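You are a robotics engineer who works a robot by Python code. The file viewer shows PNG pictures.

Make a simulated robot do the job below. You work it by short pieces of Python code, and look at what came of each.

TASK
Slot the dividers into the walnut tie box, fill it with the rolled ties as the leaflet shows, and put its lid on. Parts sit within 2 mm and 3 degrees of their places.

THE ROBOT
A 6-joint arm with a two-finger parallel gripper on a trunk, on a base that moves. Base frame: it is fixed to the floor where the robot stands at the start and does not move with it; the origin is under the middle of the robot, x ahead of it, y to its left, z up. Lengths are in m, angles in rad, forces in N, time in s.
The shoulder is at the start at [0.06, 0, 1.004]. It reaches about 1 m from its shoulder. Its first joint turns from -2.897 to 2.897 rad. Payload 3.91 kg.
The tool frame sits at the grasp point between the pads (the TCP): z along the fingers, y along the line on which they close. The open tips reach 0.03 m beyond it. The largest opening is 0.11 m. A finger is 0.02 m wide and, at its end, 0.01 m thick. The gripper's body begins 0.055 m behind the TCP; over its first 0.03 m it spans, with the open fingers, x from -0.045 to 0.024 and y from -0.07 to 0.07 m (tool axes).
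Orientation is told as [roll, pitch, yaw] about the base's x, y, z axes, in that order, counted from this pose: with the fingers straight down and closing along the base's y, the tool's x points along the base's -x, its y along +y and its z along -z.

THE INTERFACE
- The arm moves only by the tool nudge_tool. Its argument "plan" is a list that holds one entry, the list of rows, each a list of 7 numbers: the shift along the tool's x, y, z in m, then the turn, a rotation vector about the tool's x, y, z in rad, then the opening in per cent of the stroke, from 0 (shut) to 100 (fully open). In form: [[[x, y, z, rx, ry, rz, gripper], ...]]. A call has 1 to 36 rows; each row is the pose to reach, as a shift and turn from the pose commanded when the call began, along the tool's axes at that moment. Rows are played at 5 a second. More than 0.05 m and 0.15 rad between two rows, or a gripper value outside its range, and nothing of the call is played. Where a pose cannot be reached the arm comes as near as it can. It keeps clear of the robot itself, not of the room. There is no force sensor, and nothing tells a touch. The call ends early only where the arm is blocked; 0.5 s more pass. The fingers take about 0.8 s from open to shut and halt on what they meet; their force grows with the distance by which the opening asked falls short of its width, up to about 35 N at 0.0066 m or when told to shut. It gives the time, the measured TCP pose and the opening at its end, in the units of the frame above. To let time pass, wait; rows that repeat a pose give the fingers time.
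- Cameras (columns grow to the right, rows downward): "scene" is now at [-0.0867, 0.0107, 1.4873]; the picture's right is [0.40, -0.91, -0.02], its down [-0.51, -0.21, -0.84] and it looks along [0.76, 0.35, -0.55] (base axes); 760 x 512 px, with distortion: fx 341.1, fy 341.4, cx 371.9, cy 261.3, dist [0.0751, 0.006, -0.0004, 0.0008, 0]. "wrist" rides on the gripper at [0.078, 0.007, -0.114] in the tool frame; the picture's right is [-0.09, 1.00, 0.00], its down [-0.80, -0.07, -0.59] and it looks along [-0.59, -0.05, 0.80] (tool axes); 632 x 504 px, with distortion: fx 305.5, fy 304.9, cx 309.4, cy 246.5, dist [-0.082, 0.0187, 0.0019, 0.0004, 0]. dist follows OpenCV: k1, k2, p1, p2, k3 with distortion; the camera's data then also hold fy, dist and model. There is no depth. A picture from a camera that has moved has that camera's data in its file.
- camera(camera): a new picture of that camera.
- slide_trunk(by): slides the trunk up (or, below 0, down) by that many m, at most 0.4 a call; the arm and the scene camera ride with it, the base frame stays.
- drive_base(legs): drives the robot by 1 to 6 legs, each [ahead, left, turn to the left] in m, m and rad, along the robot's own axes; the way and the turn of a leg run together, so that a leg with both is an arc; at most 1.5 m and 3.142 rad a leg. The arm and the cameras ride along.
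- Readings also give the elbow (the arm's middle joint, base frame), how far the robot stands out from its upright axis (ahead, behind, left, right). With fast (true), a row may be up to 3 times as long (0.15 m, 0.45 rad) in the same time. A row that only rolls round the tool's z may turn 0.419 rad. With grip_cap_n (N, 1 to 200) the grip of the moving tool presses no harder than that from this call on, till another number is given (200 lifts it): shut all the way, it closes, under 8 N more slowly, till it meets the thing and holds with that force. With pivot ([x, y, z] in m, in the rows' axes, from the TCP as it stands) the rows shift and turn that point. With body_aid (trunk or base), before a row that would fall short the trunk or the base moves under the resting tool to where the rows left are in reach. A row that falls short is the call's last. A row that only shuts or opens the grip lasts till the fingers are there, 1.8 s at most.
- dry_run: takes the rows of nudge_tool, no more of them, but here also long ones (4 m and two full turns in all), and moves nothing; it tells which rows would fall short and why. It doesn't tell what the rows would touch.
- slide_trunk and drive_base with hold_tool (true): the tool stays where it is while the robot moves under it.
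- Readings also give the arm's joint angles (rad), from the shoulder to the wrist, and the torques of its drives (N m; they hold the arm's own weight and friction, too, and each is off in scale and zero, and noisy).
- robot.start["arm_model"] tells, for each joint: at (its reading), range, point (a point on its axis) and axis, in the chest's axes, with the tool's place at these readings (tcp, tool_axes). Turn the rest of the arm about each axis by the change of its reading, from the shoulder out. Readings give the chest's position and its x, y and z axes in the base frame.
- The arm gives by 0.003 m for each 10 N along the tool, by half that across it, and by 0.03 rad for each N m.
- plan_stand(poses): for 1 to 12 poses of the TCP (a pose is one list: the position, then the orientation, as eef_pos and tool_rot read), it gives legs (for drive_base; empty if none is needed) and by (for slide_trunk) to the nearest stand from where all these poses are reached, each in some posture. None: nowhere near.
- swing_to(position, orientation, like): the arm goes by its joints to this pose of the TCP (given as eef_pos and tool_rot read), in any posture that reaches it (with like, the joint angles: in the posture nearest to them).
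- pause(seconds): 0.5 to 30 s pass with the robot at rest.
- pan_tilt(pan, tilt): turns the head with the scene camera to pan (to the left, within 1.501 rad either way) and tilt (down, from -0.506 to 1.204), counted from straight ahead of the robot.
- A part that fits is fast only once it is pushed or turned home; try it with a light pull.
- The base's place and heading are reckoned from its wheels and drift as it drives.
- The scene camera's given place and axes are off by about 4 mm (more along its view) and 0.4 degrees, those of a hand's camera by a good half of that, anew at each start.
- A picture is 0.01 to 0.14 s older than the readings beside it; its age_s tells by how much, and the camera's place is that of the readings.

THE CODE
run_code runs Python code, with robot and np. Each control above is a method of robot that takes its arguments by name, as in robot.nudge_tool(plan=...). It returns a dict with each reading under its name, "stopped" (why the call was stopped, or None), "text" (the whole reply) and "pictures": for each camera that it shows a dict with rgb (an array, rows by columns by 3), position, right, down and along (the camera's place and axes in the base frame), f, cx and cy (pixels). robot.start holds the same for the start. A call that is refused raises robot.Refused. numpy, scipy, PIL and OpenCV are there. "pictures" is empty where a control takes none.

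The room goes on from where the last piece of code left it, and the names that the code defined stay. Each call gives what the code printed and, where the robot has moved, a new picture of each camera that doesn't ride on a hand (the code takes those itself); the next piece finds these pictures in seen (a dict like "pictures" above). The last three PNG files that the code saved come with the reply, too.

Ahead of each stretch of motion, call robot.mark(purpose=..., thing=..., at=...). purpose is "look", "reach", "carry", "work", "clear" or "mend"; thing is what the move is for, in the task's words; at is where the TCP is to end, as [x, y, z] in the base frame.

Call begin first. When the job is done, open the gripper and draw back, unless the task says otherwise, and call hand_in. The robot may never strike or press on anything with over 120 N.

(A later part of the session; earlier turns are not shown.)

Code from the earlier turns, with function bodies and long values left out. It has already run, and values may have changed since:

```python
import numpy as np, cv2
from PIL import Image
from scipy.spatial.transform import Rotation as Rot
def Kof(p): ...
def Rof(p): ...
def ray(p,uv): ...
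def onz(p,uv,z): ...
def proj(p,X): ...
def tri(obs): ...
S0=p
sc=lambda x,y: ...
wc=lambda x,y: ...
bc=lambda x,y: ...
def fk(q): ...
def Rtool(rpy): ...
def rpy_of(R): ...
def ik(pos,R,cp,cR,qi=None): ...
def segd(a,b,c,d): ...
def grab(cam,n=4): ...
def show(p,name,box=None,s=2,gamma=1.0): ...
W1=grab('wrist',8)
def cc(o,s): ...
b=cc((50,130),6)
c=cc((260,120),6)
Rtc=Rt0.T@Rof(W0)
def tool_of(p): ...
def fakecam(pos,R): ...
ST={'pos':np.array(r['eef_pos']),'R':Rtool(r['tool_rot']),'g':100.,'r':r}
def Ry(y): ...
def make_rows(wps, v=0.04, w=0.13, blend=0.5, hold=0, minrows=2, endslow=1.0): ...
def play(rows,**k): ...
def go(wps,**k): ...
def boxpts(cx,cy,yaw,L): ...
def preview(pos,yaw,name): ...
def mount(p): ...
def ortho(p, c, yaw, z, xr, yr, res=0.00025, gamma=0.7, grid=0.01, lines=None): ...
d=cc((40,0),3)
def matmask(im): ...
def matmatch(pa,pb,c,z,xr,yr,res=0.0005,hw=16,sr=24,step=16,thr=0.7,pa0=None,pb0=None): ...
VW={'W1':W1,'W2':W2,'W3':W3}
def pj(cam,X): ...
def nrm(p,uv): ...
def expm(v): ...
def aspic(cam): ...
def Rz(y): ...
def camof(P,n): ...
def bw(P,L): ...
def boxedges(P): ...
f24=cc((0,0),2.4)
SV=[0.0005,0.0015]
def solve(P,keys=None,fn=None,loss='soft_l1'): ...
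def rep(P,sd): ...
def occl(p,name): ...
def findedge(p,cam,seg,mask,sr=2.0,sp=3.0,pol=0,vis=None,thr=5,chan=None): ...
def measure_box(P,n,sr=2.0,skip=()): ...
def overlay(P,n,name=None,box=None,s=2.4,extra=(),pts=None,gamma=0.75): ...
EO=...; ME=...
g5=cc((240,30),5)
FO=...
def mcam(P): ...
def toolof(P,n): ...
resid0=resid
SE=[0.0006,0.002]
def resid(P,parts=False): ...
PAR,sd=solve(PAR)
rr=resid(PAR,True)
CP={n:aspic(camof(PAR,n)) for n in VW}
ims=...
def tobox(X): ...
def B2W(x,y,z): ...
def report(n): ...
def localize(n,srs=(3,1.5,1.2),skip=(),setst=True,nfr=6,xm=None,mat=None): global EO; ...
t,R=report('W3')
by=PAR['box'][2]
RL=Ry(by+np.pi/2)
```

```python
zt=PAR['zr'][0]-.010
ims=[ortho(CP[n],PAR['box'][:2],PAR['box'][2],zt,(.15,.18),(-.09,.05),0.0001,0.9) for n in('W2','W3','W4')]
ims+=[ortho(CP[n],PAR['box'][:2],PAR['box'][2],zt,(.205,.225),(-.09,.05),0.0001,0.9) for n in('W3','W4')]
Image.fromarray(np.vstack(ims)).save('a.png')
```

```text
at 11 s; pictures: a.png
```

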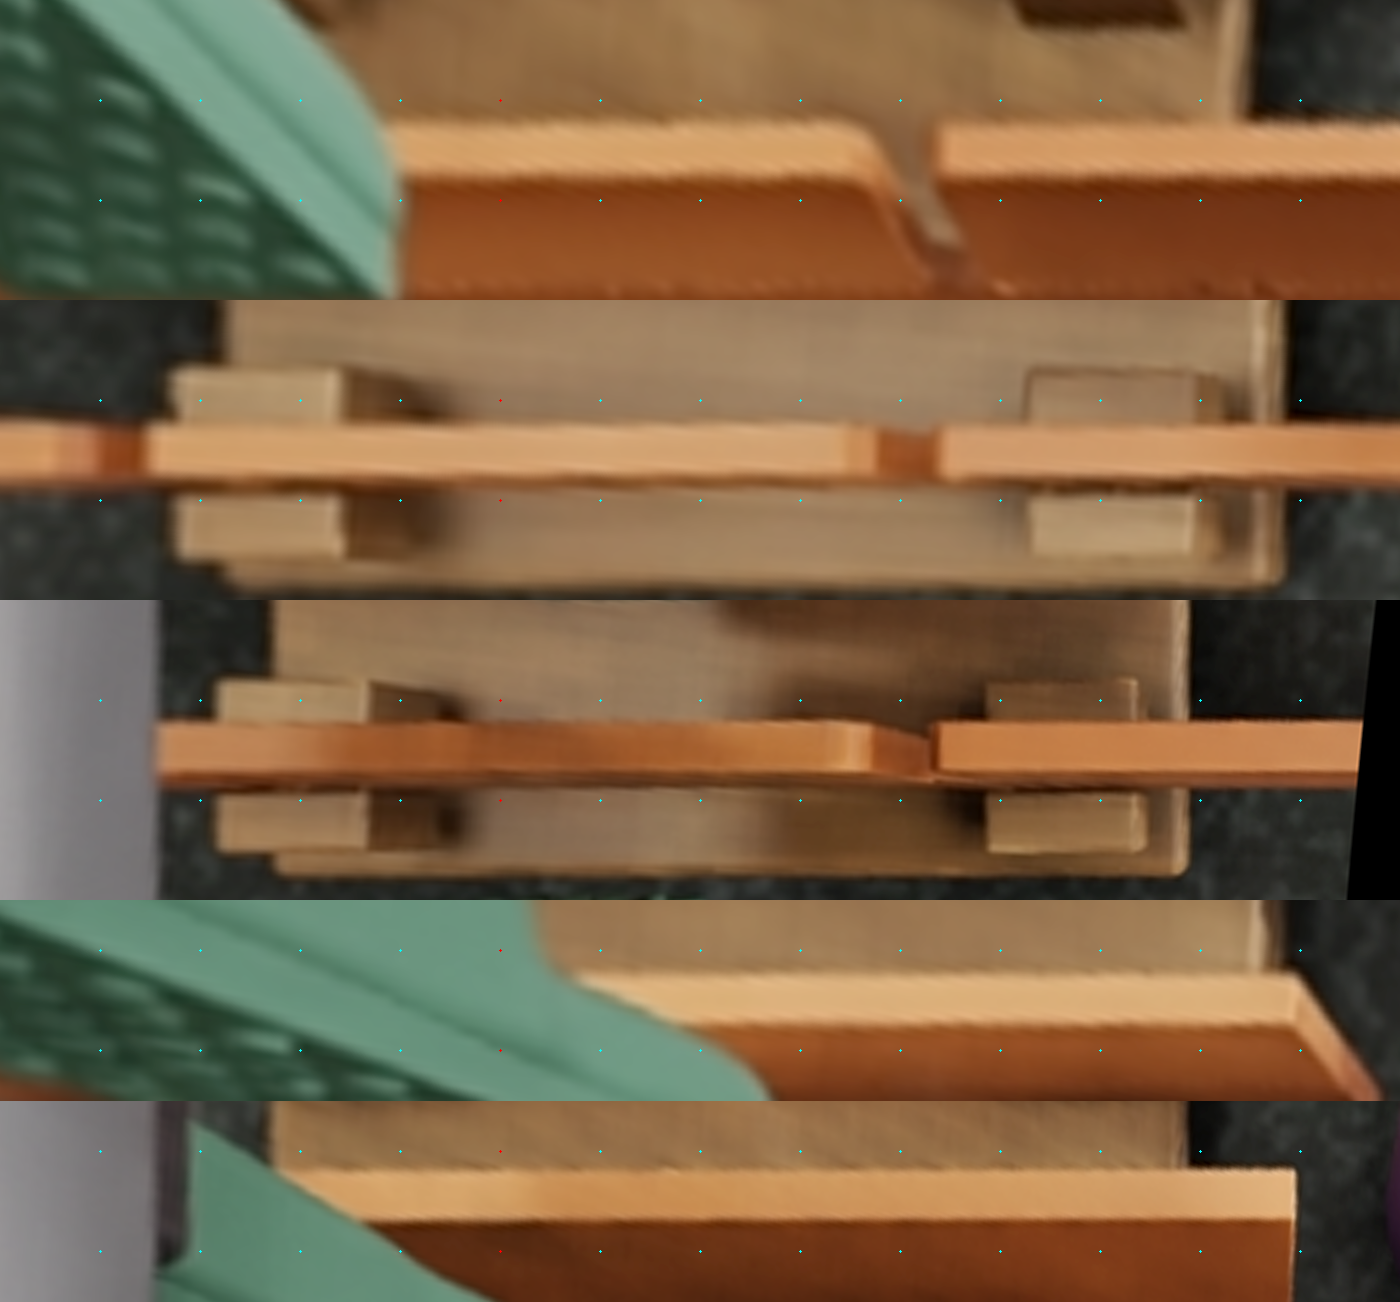

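```python
rows=make_rows([(B2W(.1652,0,.8785),RL,18)],minrows=2)
rows+= [rows[-1][:6]+[0.]]
r=play(rows)
localize('W5')
overlay(PAR,'W5','a.png',pts=np.vstack([x[4] for x in VW['W5']['me']]))
ims=[ortho(CP[n],PAR['box'][:2],PAR['box'][2],zt,(.15,.18),(-.09,.05),0.0001,0.9) for n in('W4','W5')]
Image.fromarray(np.vstack(ims)).save('b.png')
```

```text
t 12.3 pos [0.6841, 0.5413, 0.8777] rot [-0.002, -0.008, 1.659] w 0.0045 stopped None tq [1.52, -25.22, -0.53, -8.09, -0.76, 0.12, -0.04]
v [-1.07 -1.44 -0.33 -1.42 -0.58  0.15] sd [0.16 0.28 0.29 0.94 0.95 0.73] n 161 rms 0.29
W5 tool in box [165.03  -1.04 878.67] rpy(box axes) mrad [  -0.8   -6.4 1568.2]
at 12 s; pictures: scene, a.png, b.png
```

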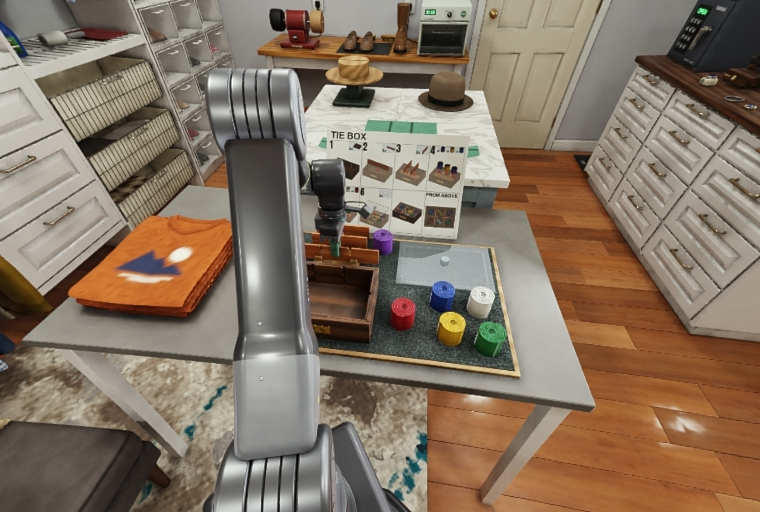

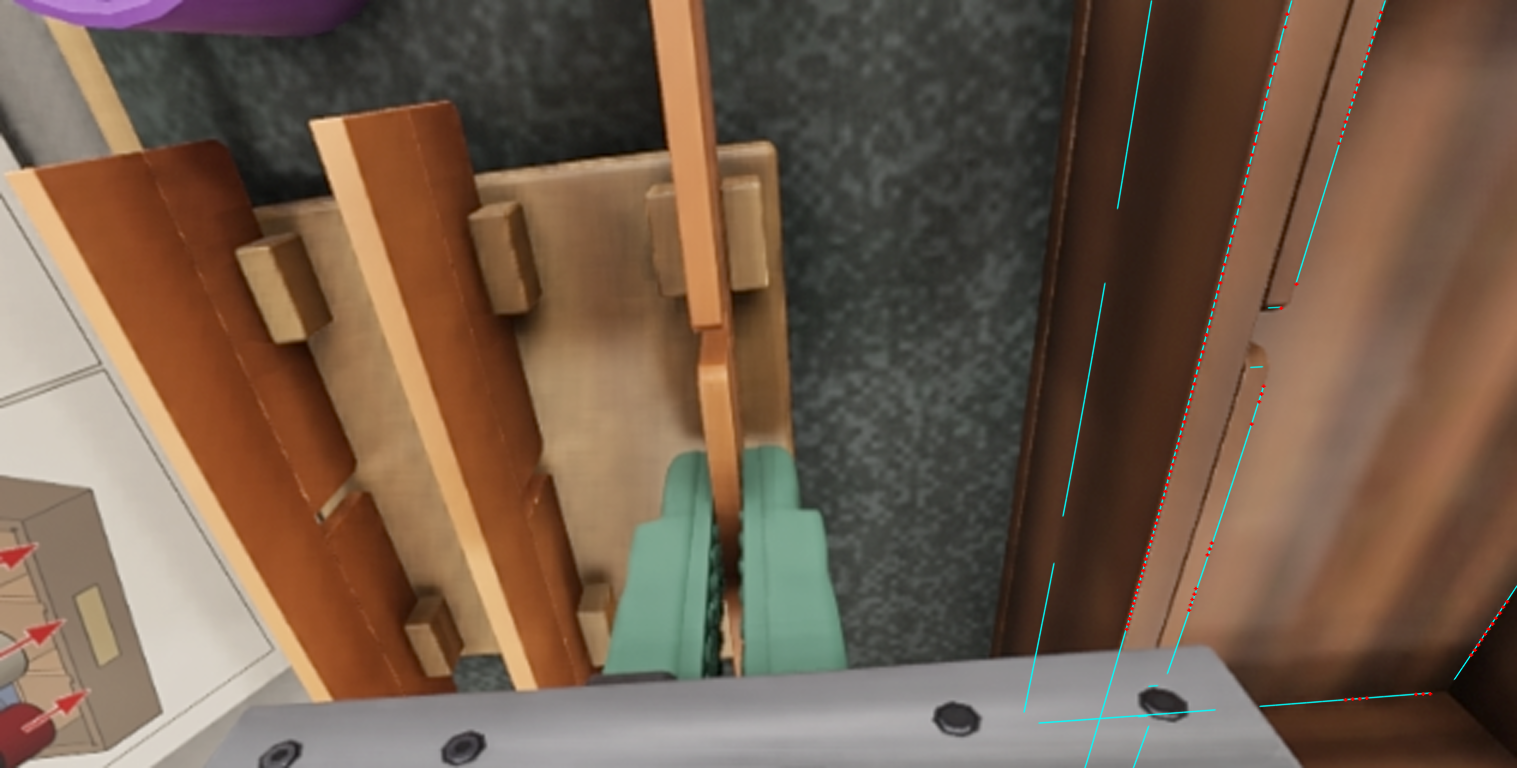

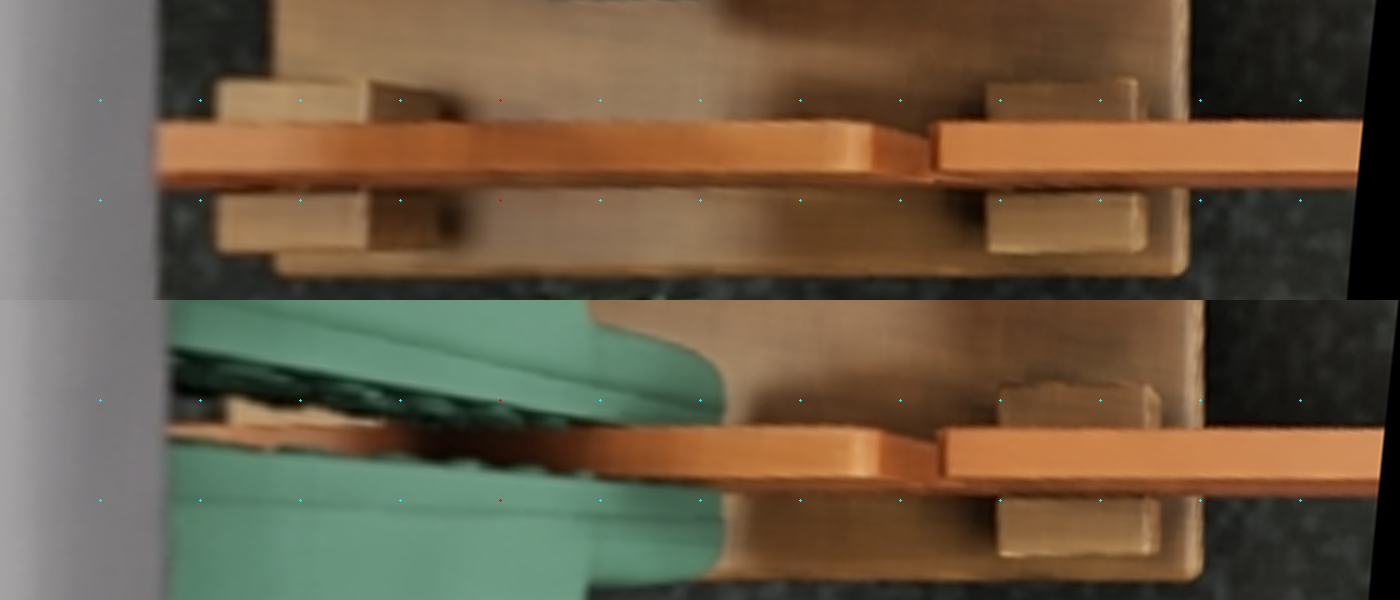

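```python
REFS=['W1','W2','W3']
def localize(n,srs=(3,1.5,1.2),skip=(),setst=True,nfr=6,xm=None,refs=None,usebox=True):
    if n not in VW:
        p=grab('wrist',nfr);p['st']=dict(ST);p['M']=Rof(p);VW[n]=p;PAR['v'+n]=np.zeros(6)
    p=VW[n]
    if xm is not None: p['xm']=xm
    E=boxedges(PAR);me=[];mx=np.zeros((0,3));mu=np.zeros((0,2))
    def fn(P):
        cam=camof(P,n);o,M,_=cam;t,R=toolof(P,n);st=p['st']
        L=[P['v'+n][:3]/SV[0],P['v'+n][3:]/SV[1],(t-st['pos'])/SE[0],cv2.Rodrigues(R@st['R'].T)[0].ravel()/SE[1]]
        if len(mx): L.append(((pj(cam,mx)-mu)/0.5).ravel())
        for _,k,ra,wt,_ in me:
            N=np.cross(E[k][0]-o,E[k][1]-o)@M;L.append(ra@N/np.linalg.norm(N[:2])*p['f']*wt)
        return np.concatenate(L)
    Q,sd=solve(PAR,['v'+n],fn);PAR.update(Q)
    cur=aspic(camof(PAR,n));zm=PAR['zm'][0];p['mm']={}
    for rf in (REFS if refs is None else refs):
        m=matmatch(cur,CP[rf],(.62,.38),zm,(-.24,.24),(-.34,.36),sr=10,step=14)
        if len(m):
            p['mm'][rf]=m;mx=np.vstack([mx,onz(CP[rf],m[:,2:4],zm).reshape(-1,3)]);mu=np.vstack([mu,m[:,:2]])
    Q,sd=solve(PAR,['v'+n],fn);PAR.update(Q)
    for sr in (srs if usebox else ()):
        me=measure_box(PAR,n,sr,skip);Q,sd=solve(PAR,['v'+n],fn);PAR.update(Q)
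    p['me']=me;rs=fn(PAR);k=12+2*len(mx);rms=lambda x:round(float(np.sqrt((x**2).mean())),2) if len(x) else None
    print('v',(PAR['v'+n]*1000).round(2),'sd',(sd['v'+n]*1000).round(2),'mat',len(mx),rms(rs[12:k]),'edges',len(rs)-k,rms(rs[k:]))
    t,R=report(n);CP[n]=aspic(camof(PAR,n))
    if setst: ST.update(pos=t,R=R)
    return t,R
localize('W4',setst=False);t5,R5=localize('W5')
ims=[ortho(CP[n],PAR['box'][:2],PAR['box'][2],zt,(.15,.18),(-.09,.05),0.0001,0.9) for n in('W3','W4','W5')]
Image.fromarray(np.vstack(ims)).save('b.png')
```

```text
v [-0.29 -0.53 -0.56 -2.1   0.45 -0.68] sd [0.12 0.16 0.08 0.85 0.54 0.59] mat 104 0.19 edges 156 0.37
W4 tool in box [166.64   1.16 877.51] rpy(box axes) mrad [  -3.5    3.3 1569.1]
v [-1.28 -0.72 -0.7  -2.05  0.13  0.35] sd [0.11 0.16 0.08 0.83 0.5  0.5 ] mat 136 0.2 edges 165 0.36
W5 tool in box [164.79  -0.37 878.25] rpy(box axes) mrad [  -0.1   -5.8 1568.4]
at 12 s; pictures: b.png
```

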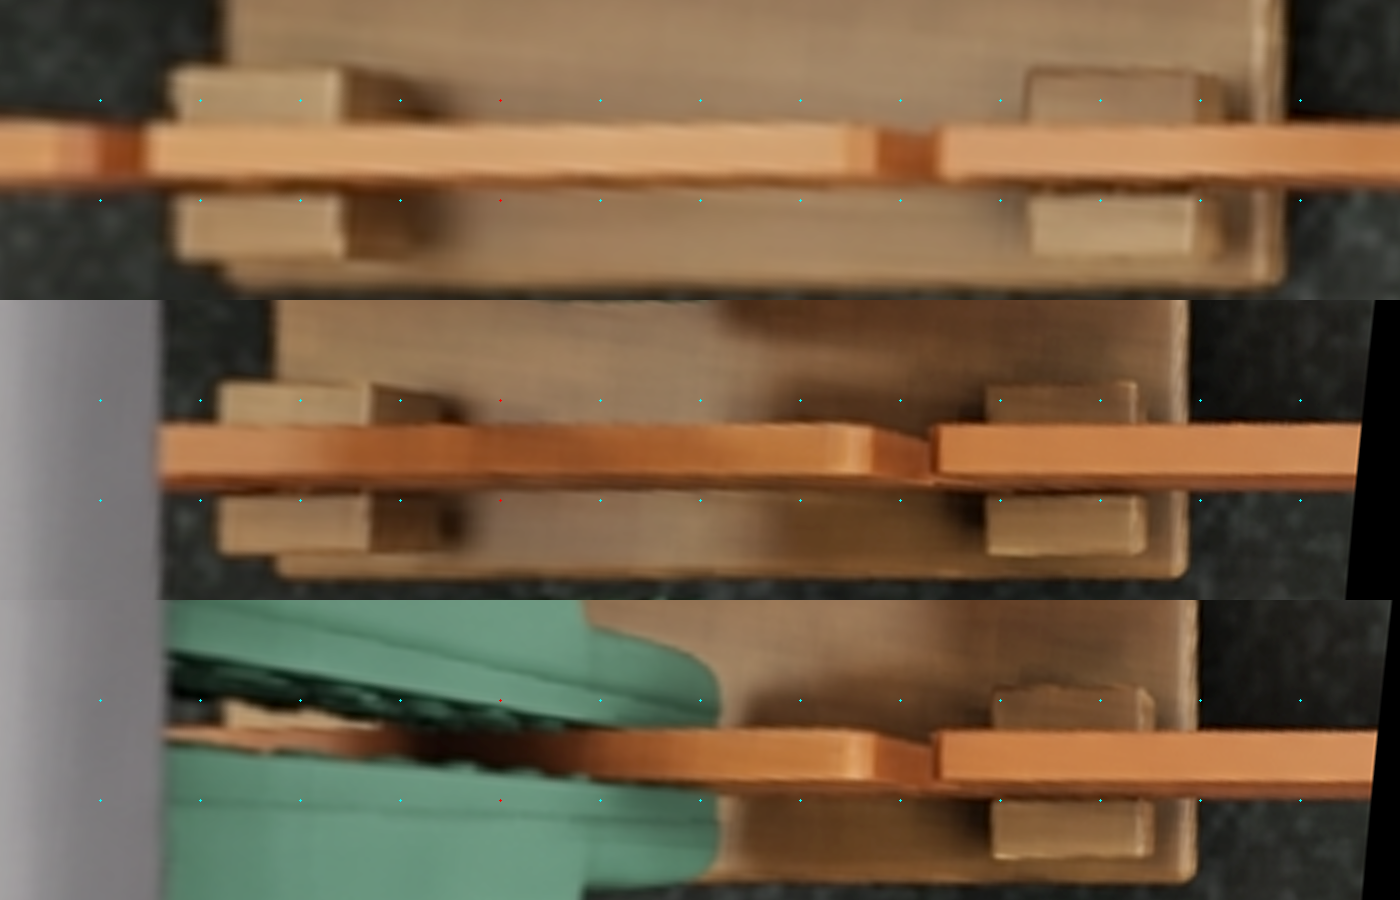

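```python
def sethold(t,R,origin_box,yaw=0.0):
    Rd=Rz(PAR['box'][2]+yaw);o=B2W(*origin_box);return (R.T@(o-t),R.T@Rd)
def toolfor(H,origin_box,yaw=0.0):
    Rd=Rz(PAR['box'][2]+yaw);R=Rd@H[1].T;return B2W(*origin_box)-R@H[0],R
def heldnow(H,t,R):
    o=tobox(t+R@H[0]);e=Rot.from_matrix(Rz(-PAR['box'][2])@R@H[1]).as_euler('xyz');print('held in box',(o*1000).round(2),'rpy mrad',(e*1000).round(1));return o,e
H=sethold(t5,R5,(.16445,.0001,zt),-0.001)
# the pads set the lean of the divider
print(H)
zr=PAR['zr'][0];zf=PAR['zf'][0]
t1,R1=toolfor(H,(0,0,zr+.05+.007));R1=Rz(by)@Rot.from_euler('y',0.0058).as_matrix()@Rz(-by)@R1
robot.mark(purpose='carry',thing='long divider',at=[float(x) for x in toolfor(H,(0,0,zf+.05))[0]])
r=go([(t5+[0,0,.05],R5,0,.025),(B2W(.135,0,.965),R1,0,.035),(B2W(0.0,0,.967),R1,0),(t1,R1,0,.02)],hold=1)
xm=np.zeros((504,632),np.uint8);xm[:,262:322]=1
t,R=localize('W6',xm=xm);heldnow(H,t,R)
overlay(PAR,'W6','a.png',pts=np.vstack([x[4] for x in VW['W6']['me']]))
Image.fromarray(np.hstack([cv2.resize(VW[n]['rgb'][90:210,270:330],None,fx=8,fy=8,interpolation=cv2.INTER_CUBIC) for n in('W5','W6')])).save('b.png')
```

```text
(array([-0.0004,  0.0003,  0.0049]), array([[-0.0014, -1.    , -0.0058],
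       [-1.    ,  0.0014, -0.0001],
       [ 0.0001,  0.0058, -1.    ]]))
t 15.5 pos [0.5212, 0.5255, 0.945] rot [0.006, 0.003, 1.661] w 0.0045 stopped None tq [1.11, -16.9, -0.51, -7.33, -0.73, 0.0, -0.03]
v [-0.7  -1.28  0.18  0.23  0.39 -0.65] sd [0.09 0.14 0.05 0.45 0.37 0.26] mat 114 0.16 edges 477 0.25
W6 tool in box [  0.55  -1.15 945.24] rpy(box axes) mrad [   6.4    2.4 1568.6]
held in box [  0.18  -0.73 940.39] rpy mrad [-8.3  6.5 -0.8]
at 16 s; pictures: scene, a.png, b.png
```

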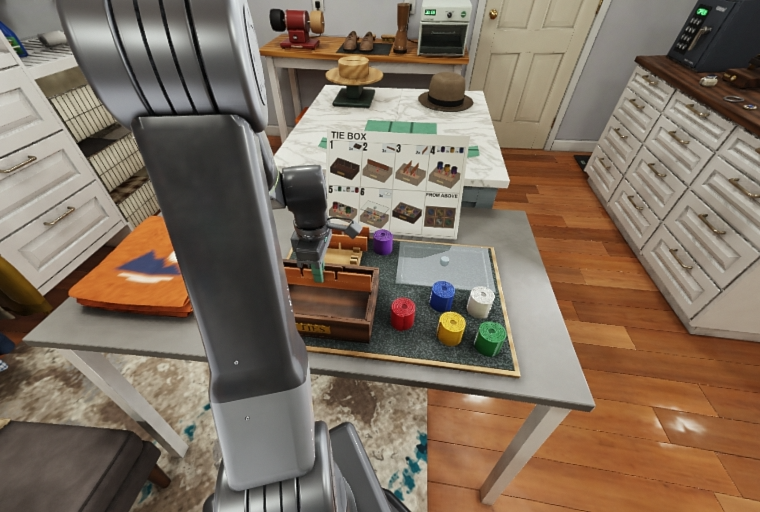

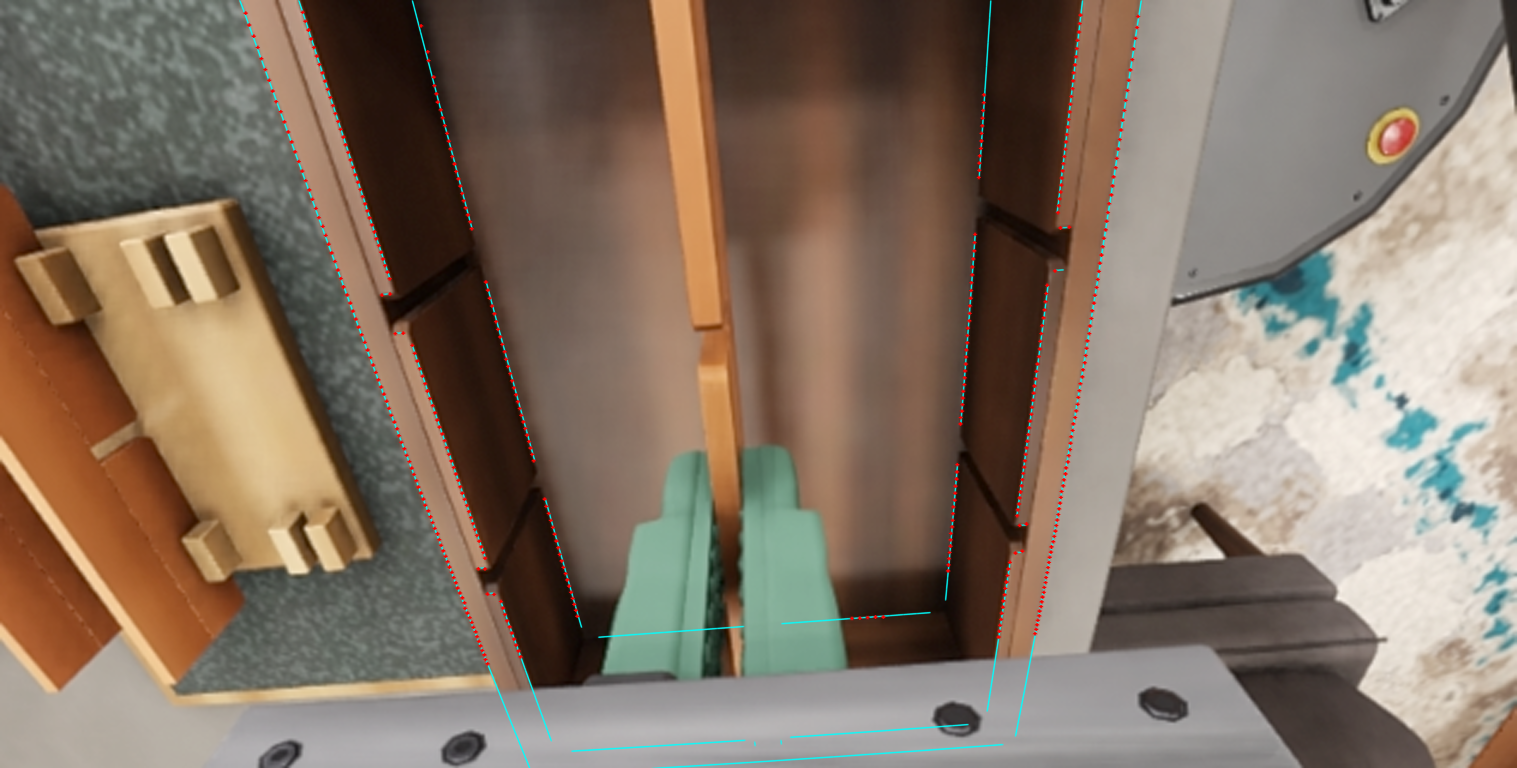

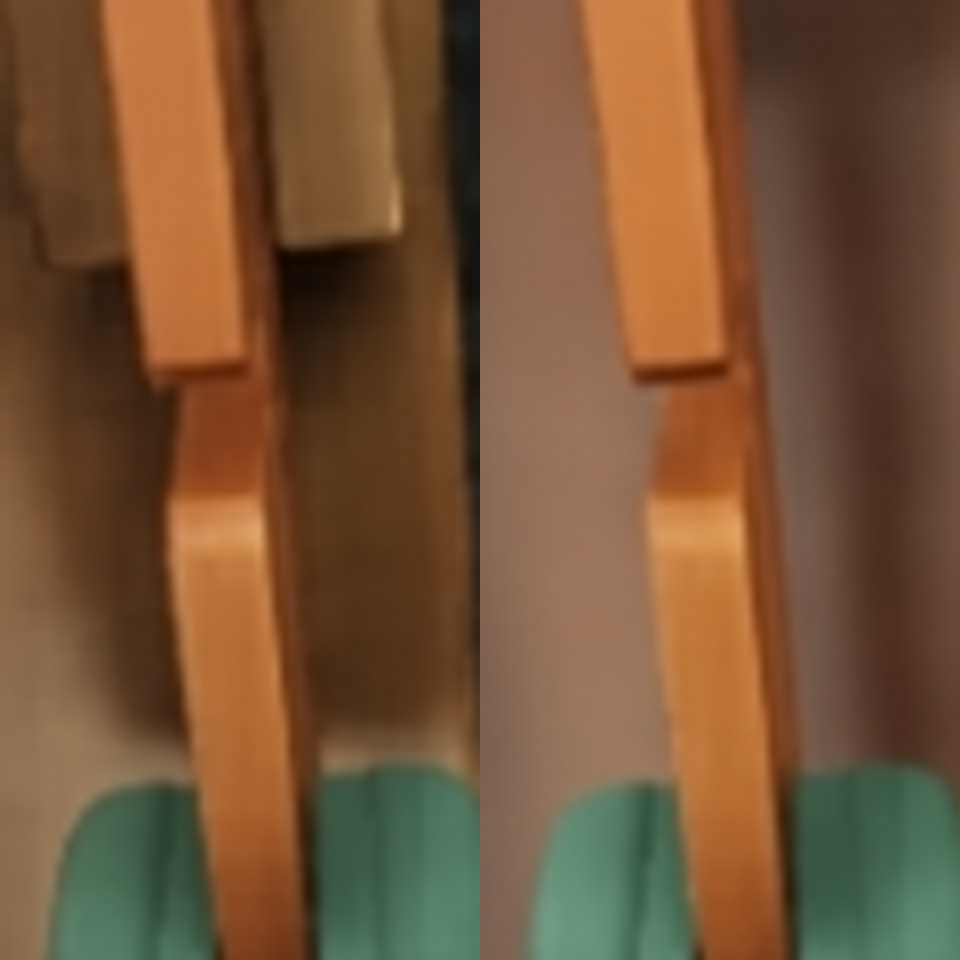

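```python
def corners(H,t,R,hl):
    L=np.array([[0,-hl,-.05],[0,hl,-.05]]) 
    X=tobox(t+(R@(H[0][:,None]+H[1]@L.T)).T);X[:,2]-=zr;print('bottom ends (z over rim)',(X*1000).round(2).tolist());return X
corners(H,t,R,.119)
t1,R1=toolfor(H,(0,0,zr+.05+.002))
r=go([(t1,R1,0)],minrows=2,hold=1)
t,R=localize('W7',xm=xm);heldnow(H,t,R);corners(H,t,R,.119)
```

```text
bottom ends (z over rim) [[-0.24, -120.14, 7.97], [-0.05, 117.86, 6.01]]
t 16.3 pos [0.5206, 0.5258, 0.9412] rot [-0.002, -0.007, 1.659] w 0.0045 stopped None tq [0.59, -15.85, -0.62, -6.74, -0.74, -0.03, 0.01]
v [-0.97 -0.86 -0.8   0.   -2.01 -1.14] sd [0.09 0.13 0.05 0.45 0.38 0.27] mat 100 0.15 edges 477 0.25
W7 tool in box [  0.21  -0.51 940.26] rpy(box axes) mrad [  -0.2   -8.4 1568.2]
held in box [ -0.12  -0.03 935.41] rpy mrad [ 2.5 -0.2 -1.2]
bottom ends (z over rim) [[-0.26, -118.9, 1.71], [0.03, 119.09, 2.31]]
at 16 s; pictures: scene
```

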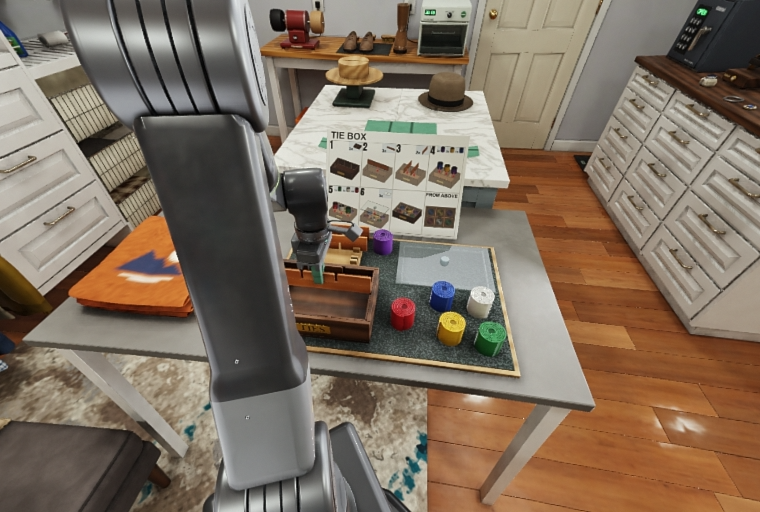

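```python
t1,R1=toolfor(H,(0,0,zr+.05-.010))
r=go([(t1,R,0,.008)],minrows=3)
t,R=localize('W8',xm=xm);heldnow(H,t,R);corners(H,t,R,.119)
Image.fromarray(np.hstack([cv2.resize(VW[n]['rgb'][90:210,270:330],None,fx=8,fy=8,interpolation=cv2.INTER_CUBIC) for n in('W6','W8')])).save('b.png')
show(grab('scene'),'a.png',(270,200,400,350),7,0.8)
```

```text
t 17.4 pos [0.5218, 0.5263, 0.9277] rot [0.0, -0.007, 1.659] w 0.0045 stopped None tq [0.8, -16.85, -0.45, -6.65, -0.66, 0.09, 0.03]
v [-1.26  0.26 -0.06 -0.29 -0.81  0.51] sd [0.09 0.13 0.04 0.45 0.41 0.27] mat 77 0.16 edges 467 0.27
W8 tool in box [  0.07   0.28 928.17] rpy(box axes) mrad [   0.5   -8.1 1568.7]
held in box [ -0.27   0.76 923.32] rpy mrad [ 2.2  0.6 -0.7]
bottom ends (z over rim) [[-0.38, -118.13, -10.34], [-0.22, 119.87, -9.81]]
at 17 s; pictures: scene, b.png, a.png
```

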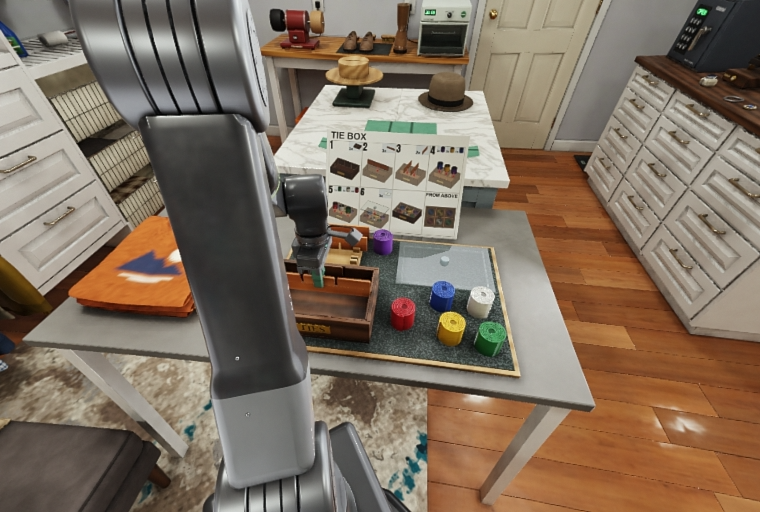

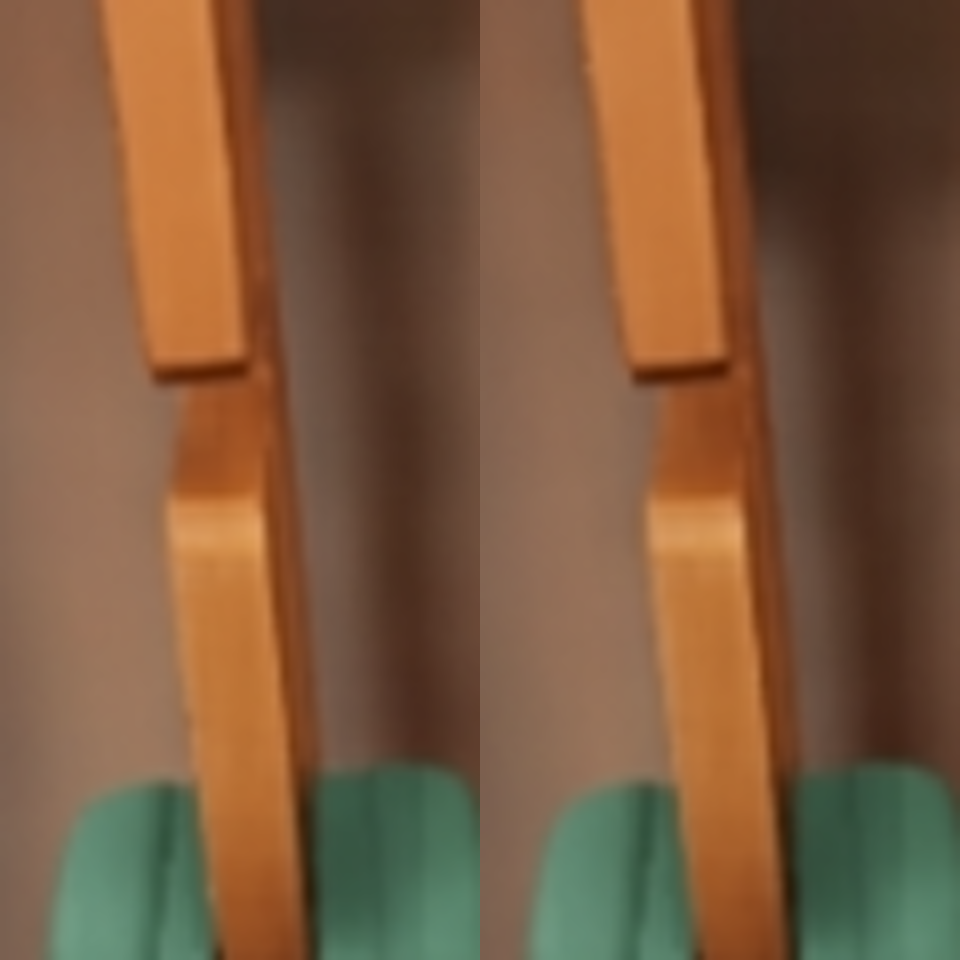

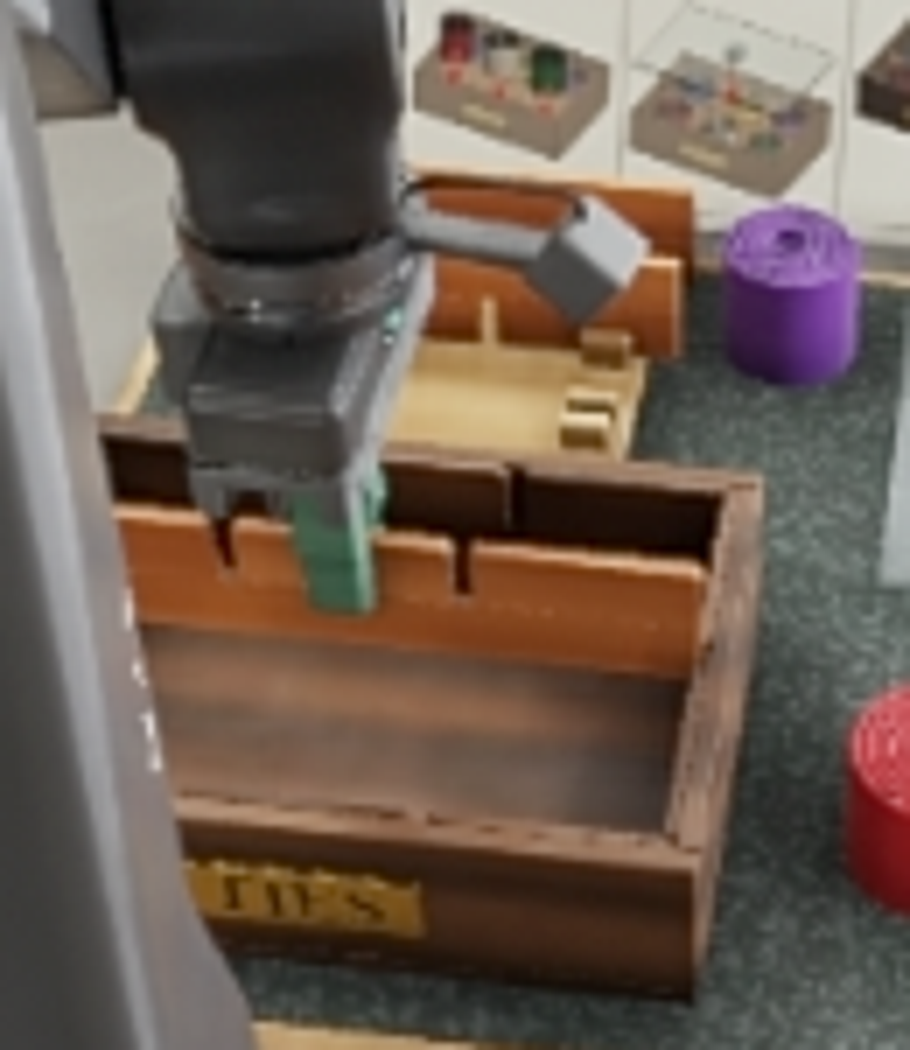

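```python
t1,R1=toolfor(H,(0,0,zf+.05-.001))
r=go([(t1+[0,0,.008],R,0,.018),(t1,R,0,.006)],hold=1)
t,R=localize('W9',xm=xm);heldnow(H,t,R);corners(H,t,R,.119);print((zf-zr)*1000)
Image.fromarray(np.hstack([cv2.resize(VW[n]['rgb'][90:210,270:330],None,fx=8,fy=8,interpolation=cv2.INTER_CUBIC) for n in('W6','W9')])).save('b.png')
overlay(PAR,'W9','a.png',pts=np.vstack([x[4] for x in VW['W9']['me']]))
```

```text
t 18.9 pos [0.5216, 0.5266, 0.8739] rot [0.0, -0.004, 1.659] w 0.0045 stopped None tq [1.02, -16.84, -0.52, -5.0, -0.18, -0.11, 0.04]
v [-0.12 -0.81 -0.81 -0.07  1.54  1.11] sd [0.12 0.11 0.02 0.49 0.71 0.36] mat 4 0.54 edges 440 0.4
W9 tool in box [  0.41  -0.66 874.01] rpy(box axes) mrad [   1.8   -4.2 1568.8]
held in box [  0.07  -0.21 869.16] rpy mrad [-1.6  1.9 -0.5]
bottom ends (z over rim) [[-0.09, -119.28, -64.06], [0.03, 118.72, -64.43]]
-63.765803821657194
at 19 s; pictures: scene, b.png, a.png
```

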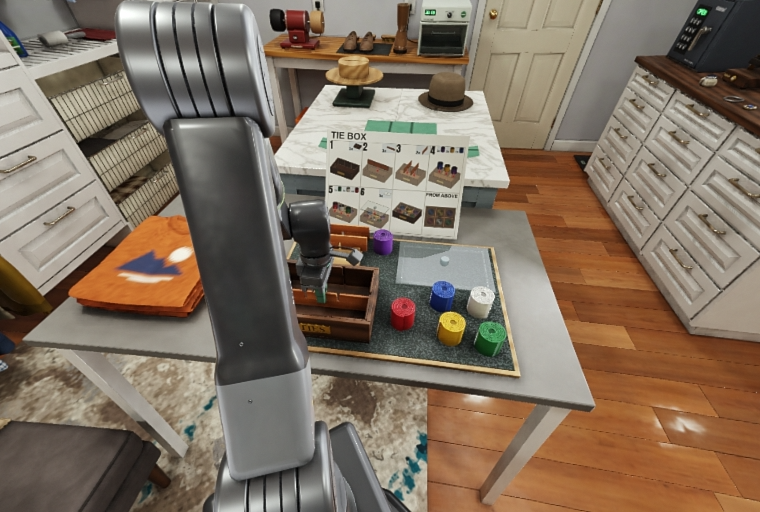

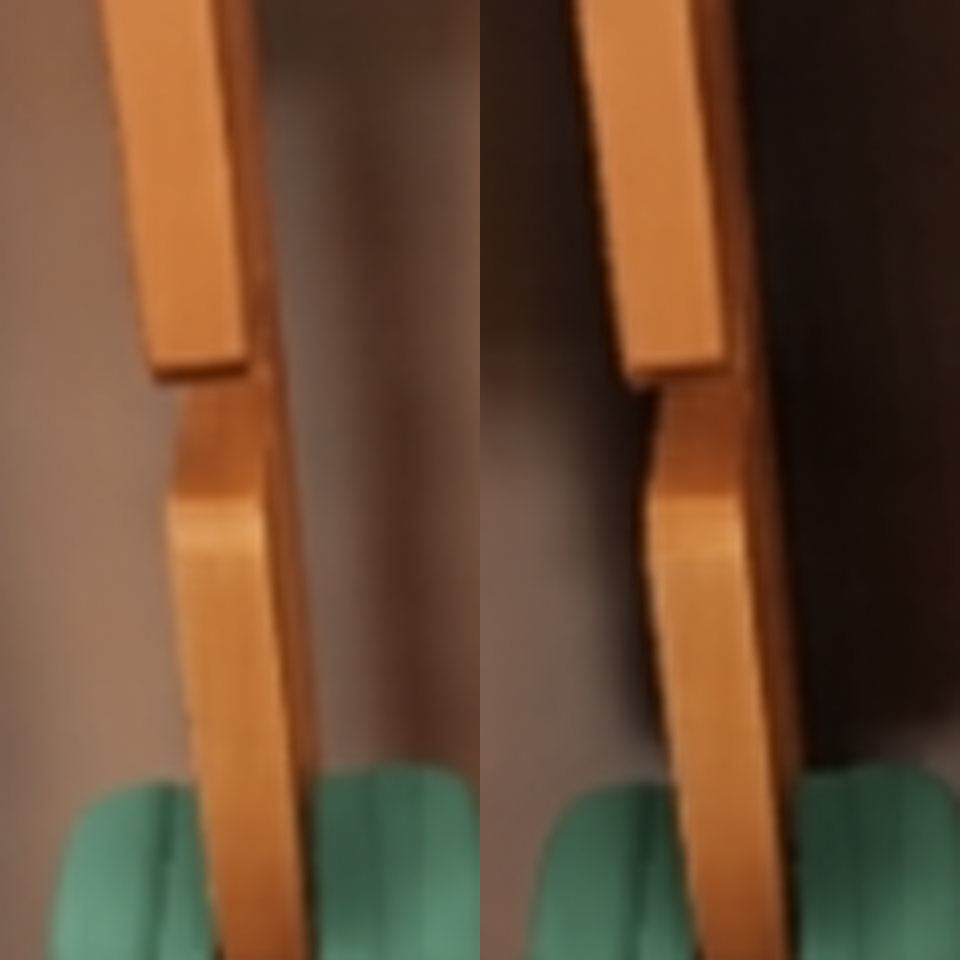

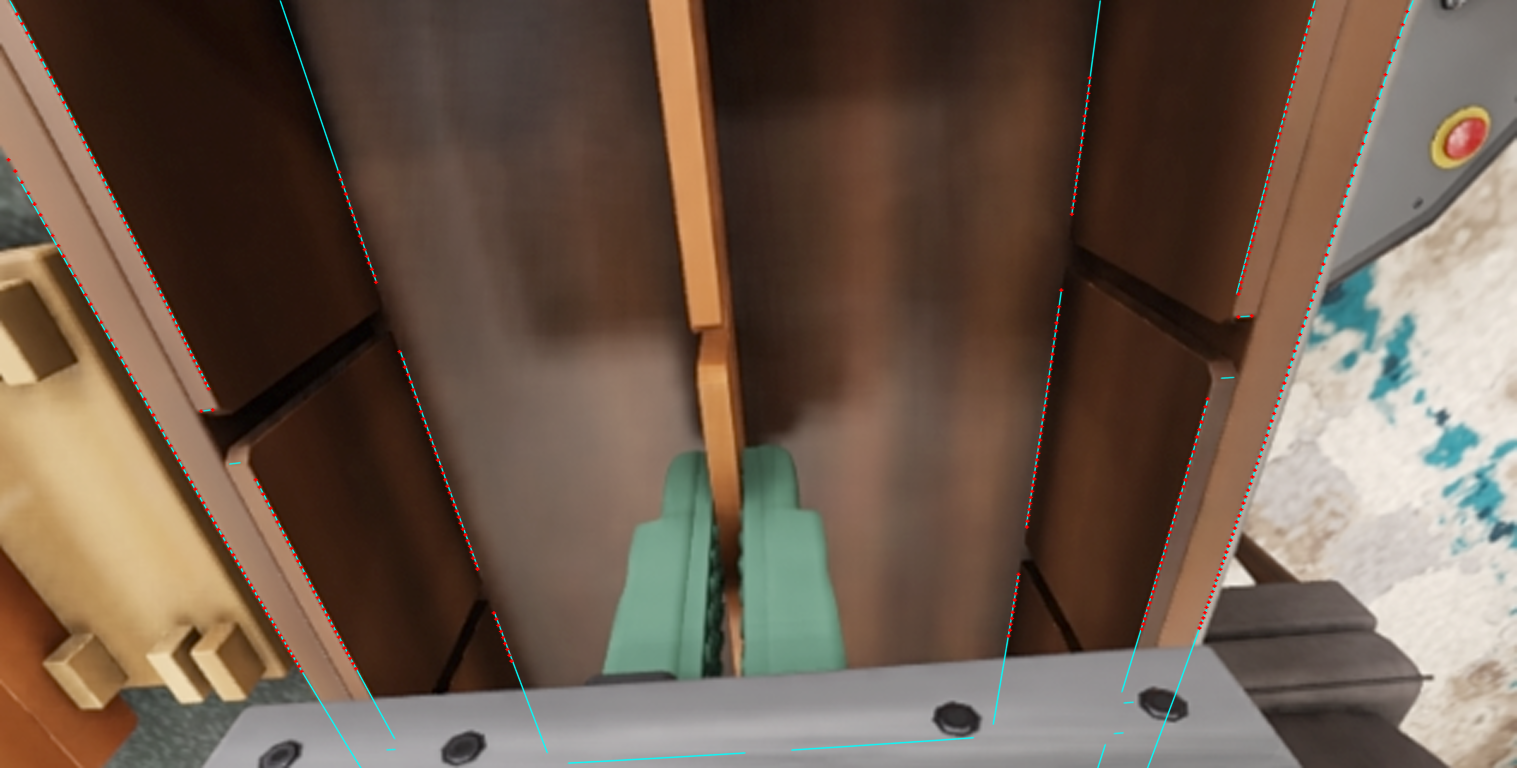

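```python
l10=cc((320,170),10)
for n,u,v in [('TL',l10(160,45),c(403,58)),('TR',l10(1300,172),c(1260,100)),('BR',l10(1158,1045),c(1181,717))]:
    X,er=tri([(S0,u),(CP['S1'],v)]);print(n,tobox(X),er)
print(tobox(onz(CP['W3'],[f24(422,609),f24(178,0)],0.81)))
ims=[ortho(CP[n],PAR['box'][:2],PAR['box'][2],zt,(.205,.275),(-.10,.10),0.00015,0.9) for n in('W2','W3','W4')]
Image.fromarray(np.vstack(ims)).save('a.png')
```

```text
TL [0.509  0.086  1.0482] [array([-0.07,  0.31]), array([ 0.06, -0.4 ])]
TR [ 0.5009 -0.3452  1.0492] [array([ 0.12, -0.43]), array([-0.14,  0.54])]
BR [ 0.3496 -0.3466  0.7839] [array([ 0.13, -0.31]), array([-0.13,  0.36])]
[[ 0.3237  0.0718  0.81  ]
 [ 0.3238 -0.1629  0.81  ]]
at 19 s; pictures: a.png
```

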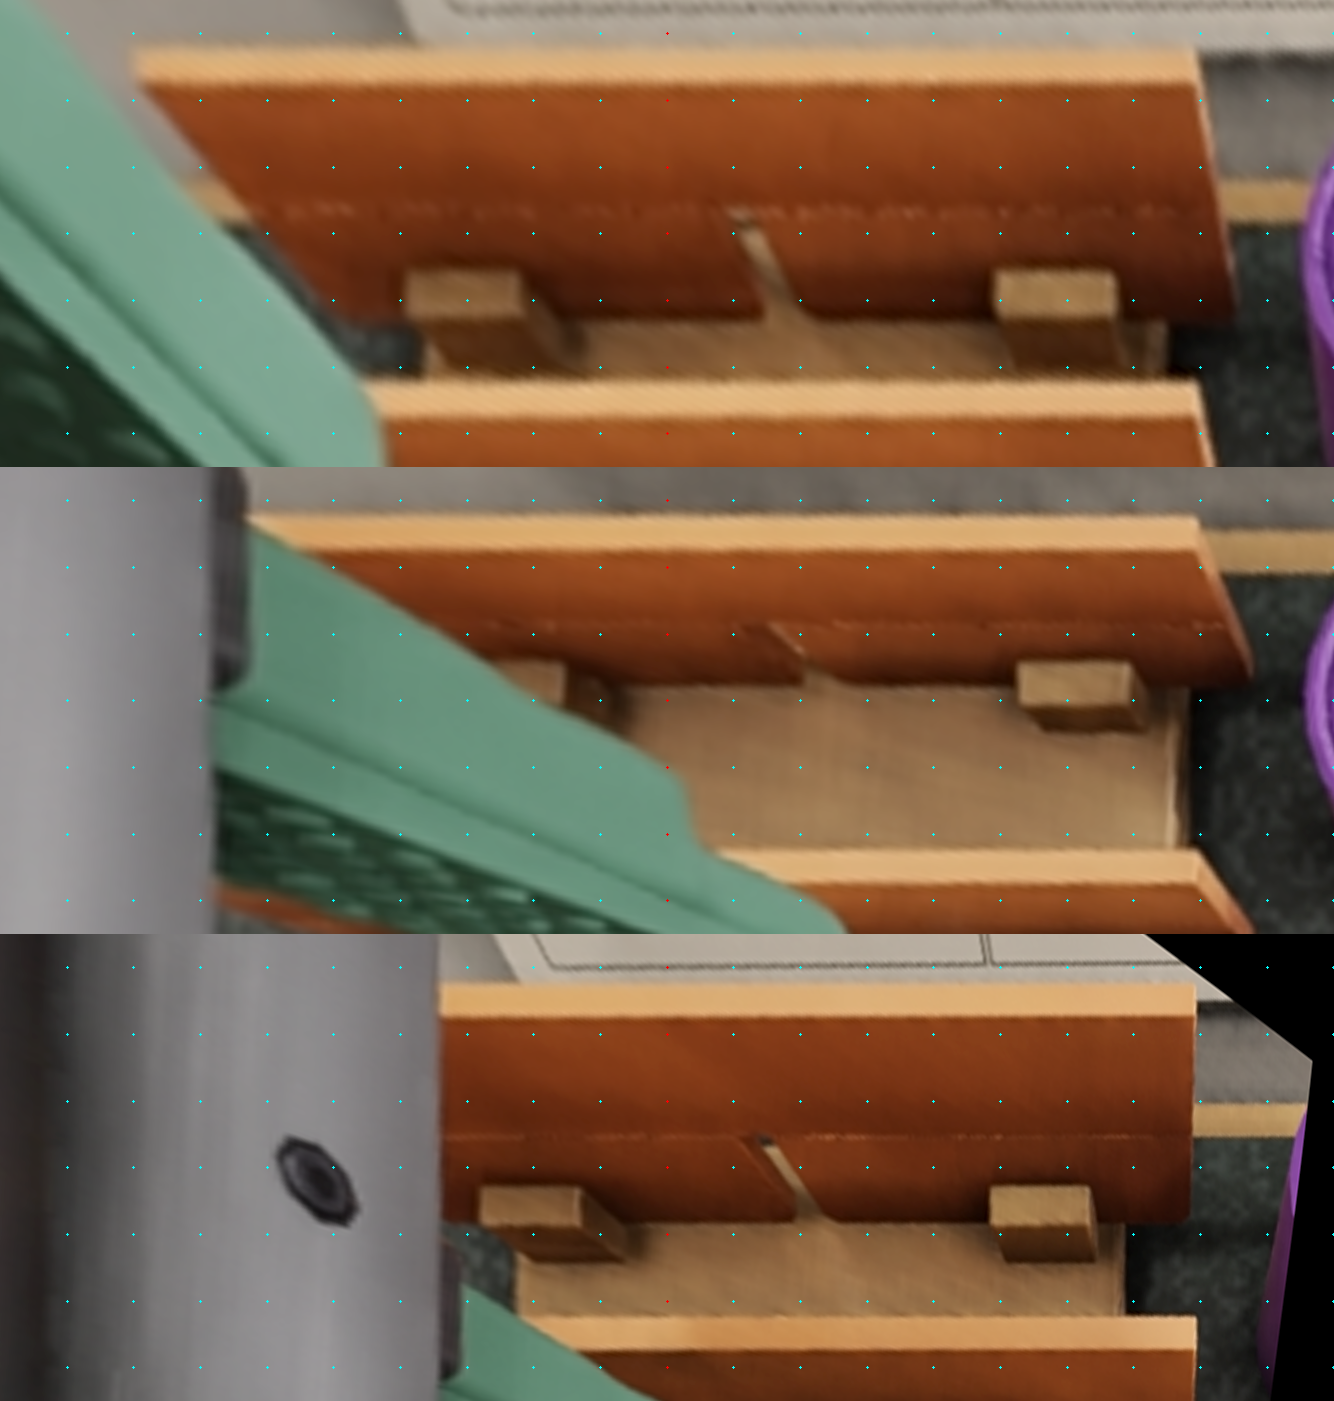

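```python
def opening(g,n=1):
    return play([[0.,0,0,0,0,0,float(g)]]*n)
def go2(pre,wps,**k):
    # a grip-only row, then the path, in one call
    ST['g']=pre;rows=[[0.,0,0,0,0,0,float(pre)]]+make_rows(wps,**k);assert len(rows)<=36,len(rows);return play(rows)
robot.mark(purpose='clear',thing='long divider',at=[float(x) for x in B2W(0,0,.93)])
t9,R9=ST['pos'],ST['R']
opening(32);ST.update(pos=t9,R=R9)
robot.mark(purpose='reach',thing='first short divider',at=[float(x) for x in B2W(.215,-.025,.8785)])
r=go([(B2W(0,0,.925),RL,32,.03),(B2W(.04,-.005,.945),RL,32),(B2W(.19,-.025,.945),RL,32),(B2W(.215,-.025,.925),RL,32,.03),(B2W(.215,-.025,.895),RL,32,.02)])
REFS=['W2','W3']
t,R=localize('W10')
overlay(PAR,'W10','a.png',pts=np.vstack([x[4] for x in VW['W10']['me']]))
Image.fromarray(ortho(CP['W10'],PAR['box'][:2],by,zt,(.20,.23),(-.10,.04),0.0001,0.9)).save('b.png')
```

```text
t 19.7 pos [0.5201, 0.5254, 0.8733] rot [0.003, -0.012, 1.661] w 0.0351 stopped None tq [1.25, -18.55, -0.54, -5.79, -0.53, 0.01, -0.05]
t 23.1 pos [0.7368, 0.5224, 0.8952] rot [-0.001, -0.004, 1.662] w 0.0351 stopped None tq [0.65, -26.39, -0.56, -8.71, -0.87, 0.09, 0.02]
v [-0.69  0.08 -0.6   0.71 -0.86 -1.09] sd [0.14 0.14 0.07 0.64 0.61 0.41] mat 183 0.14 edges 163 0.35
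W10 tool in box [215.47 -24.35 894.73] rpy(box axes) mrad [   0.5   -4.2 1569.6]
at 23 s; pictures: scene, a.png, b.png
```

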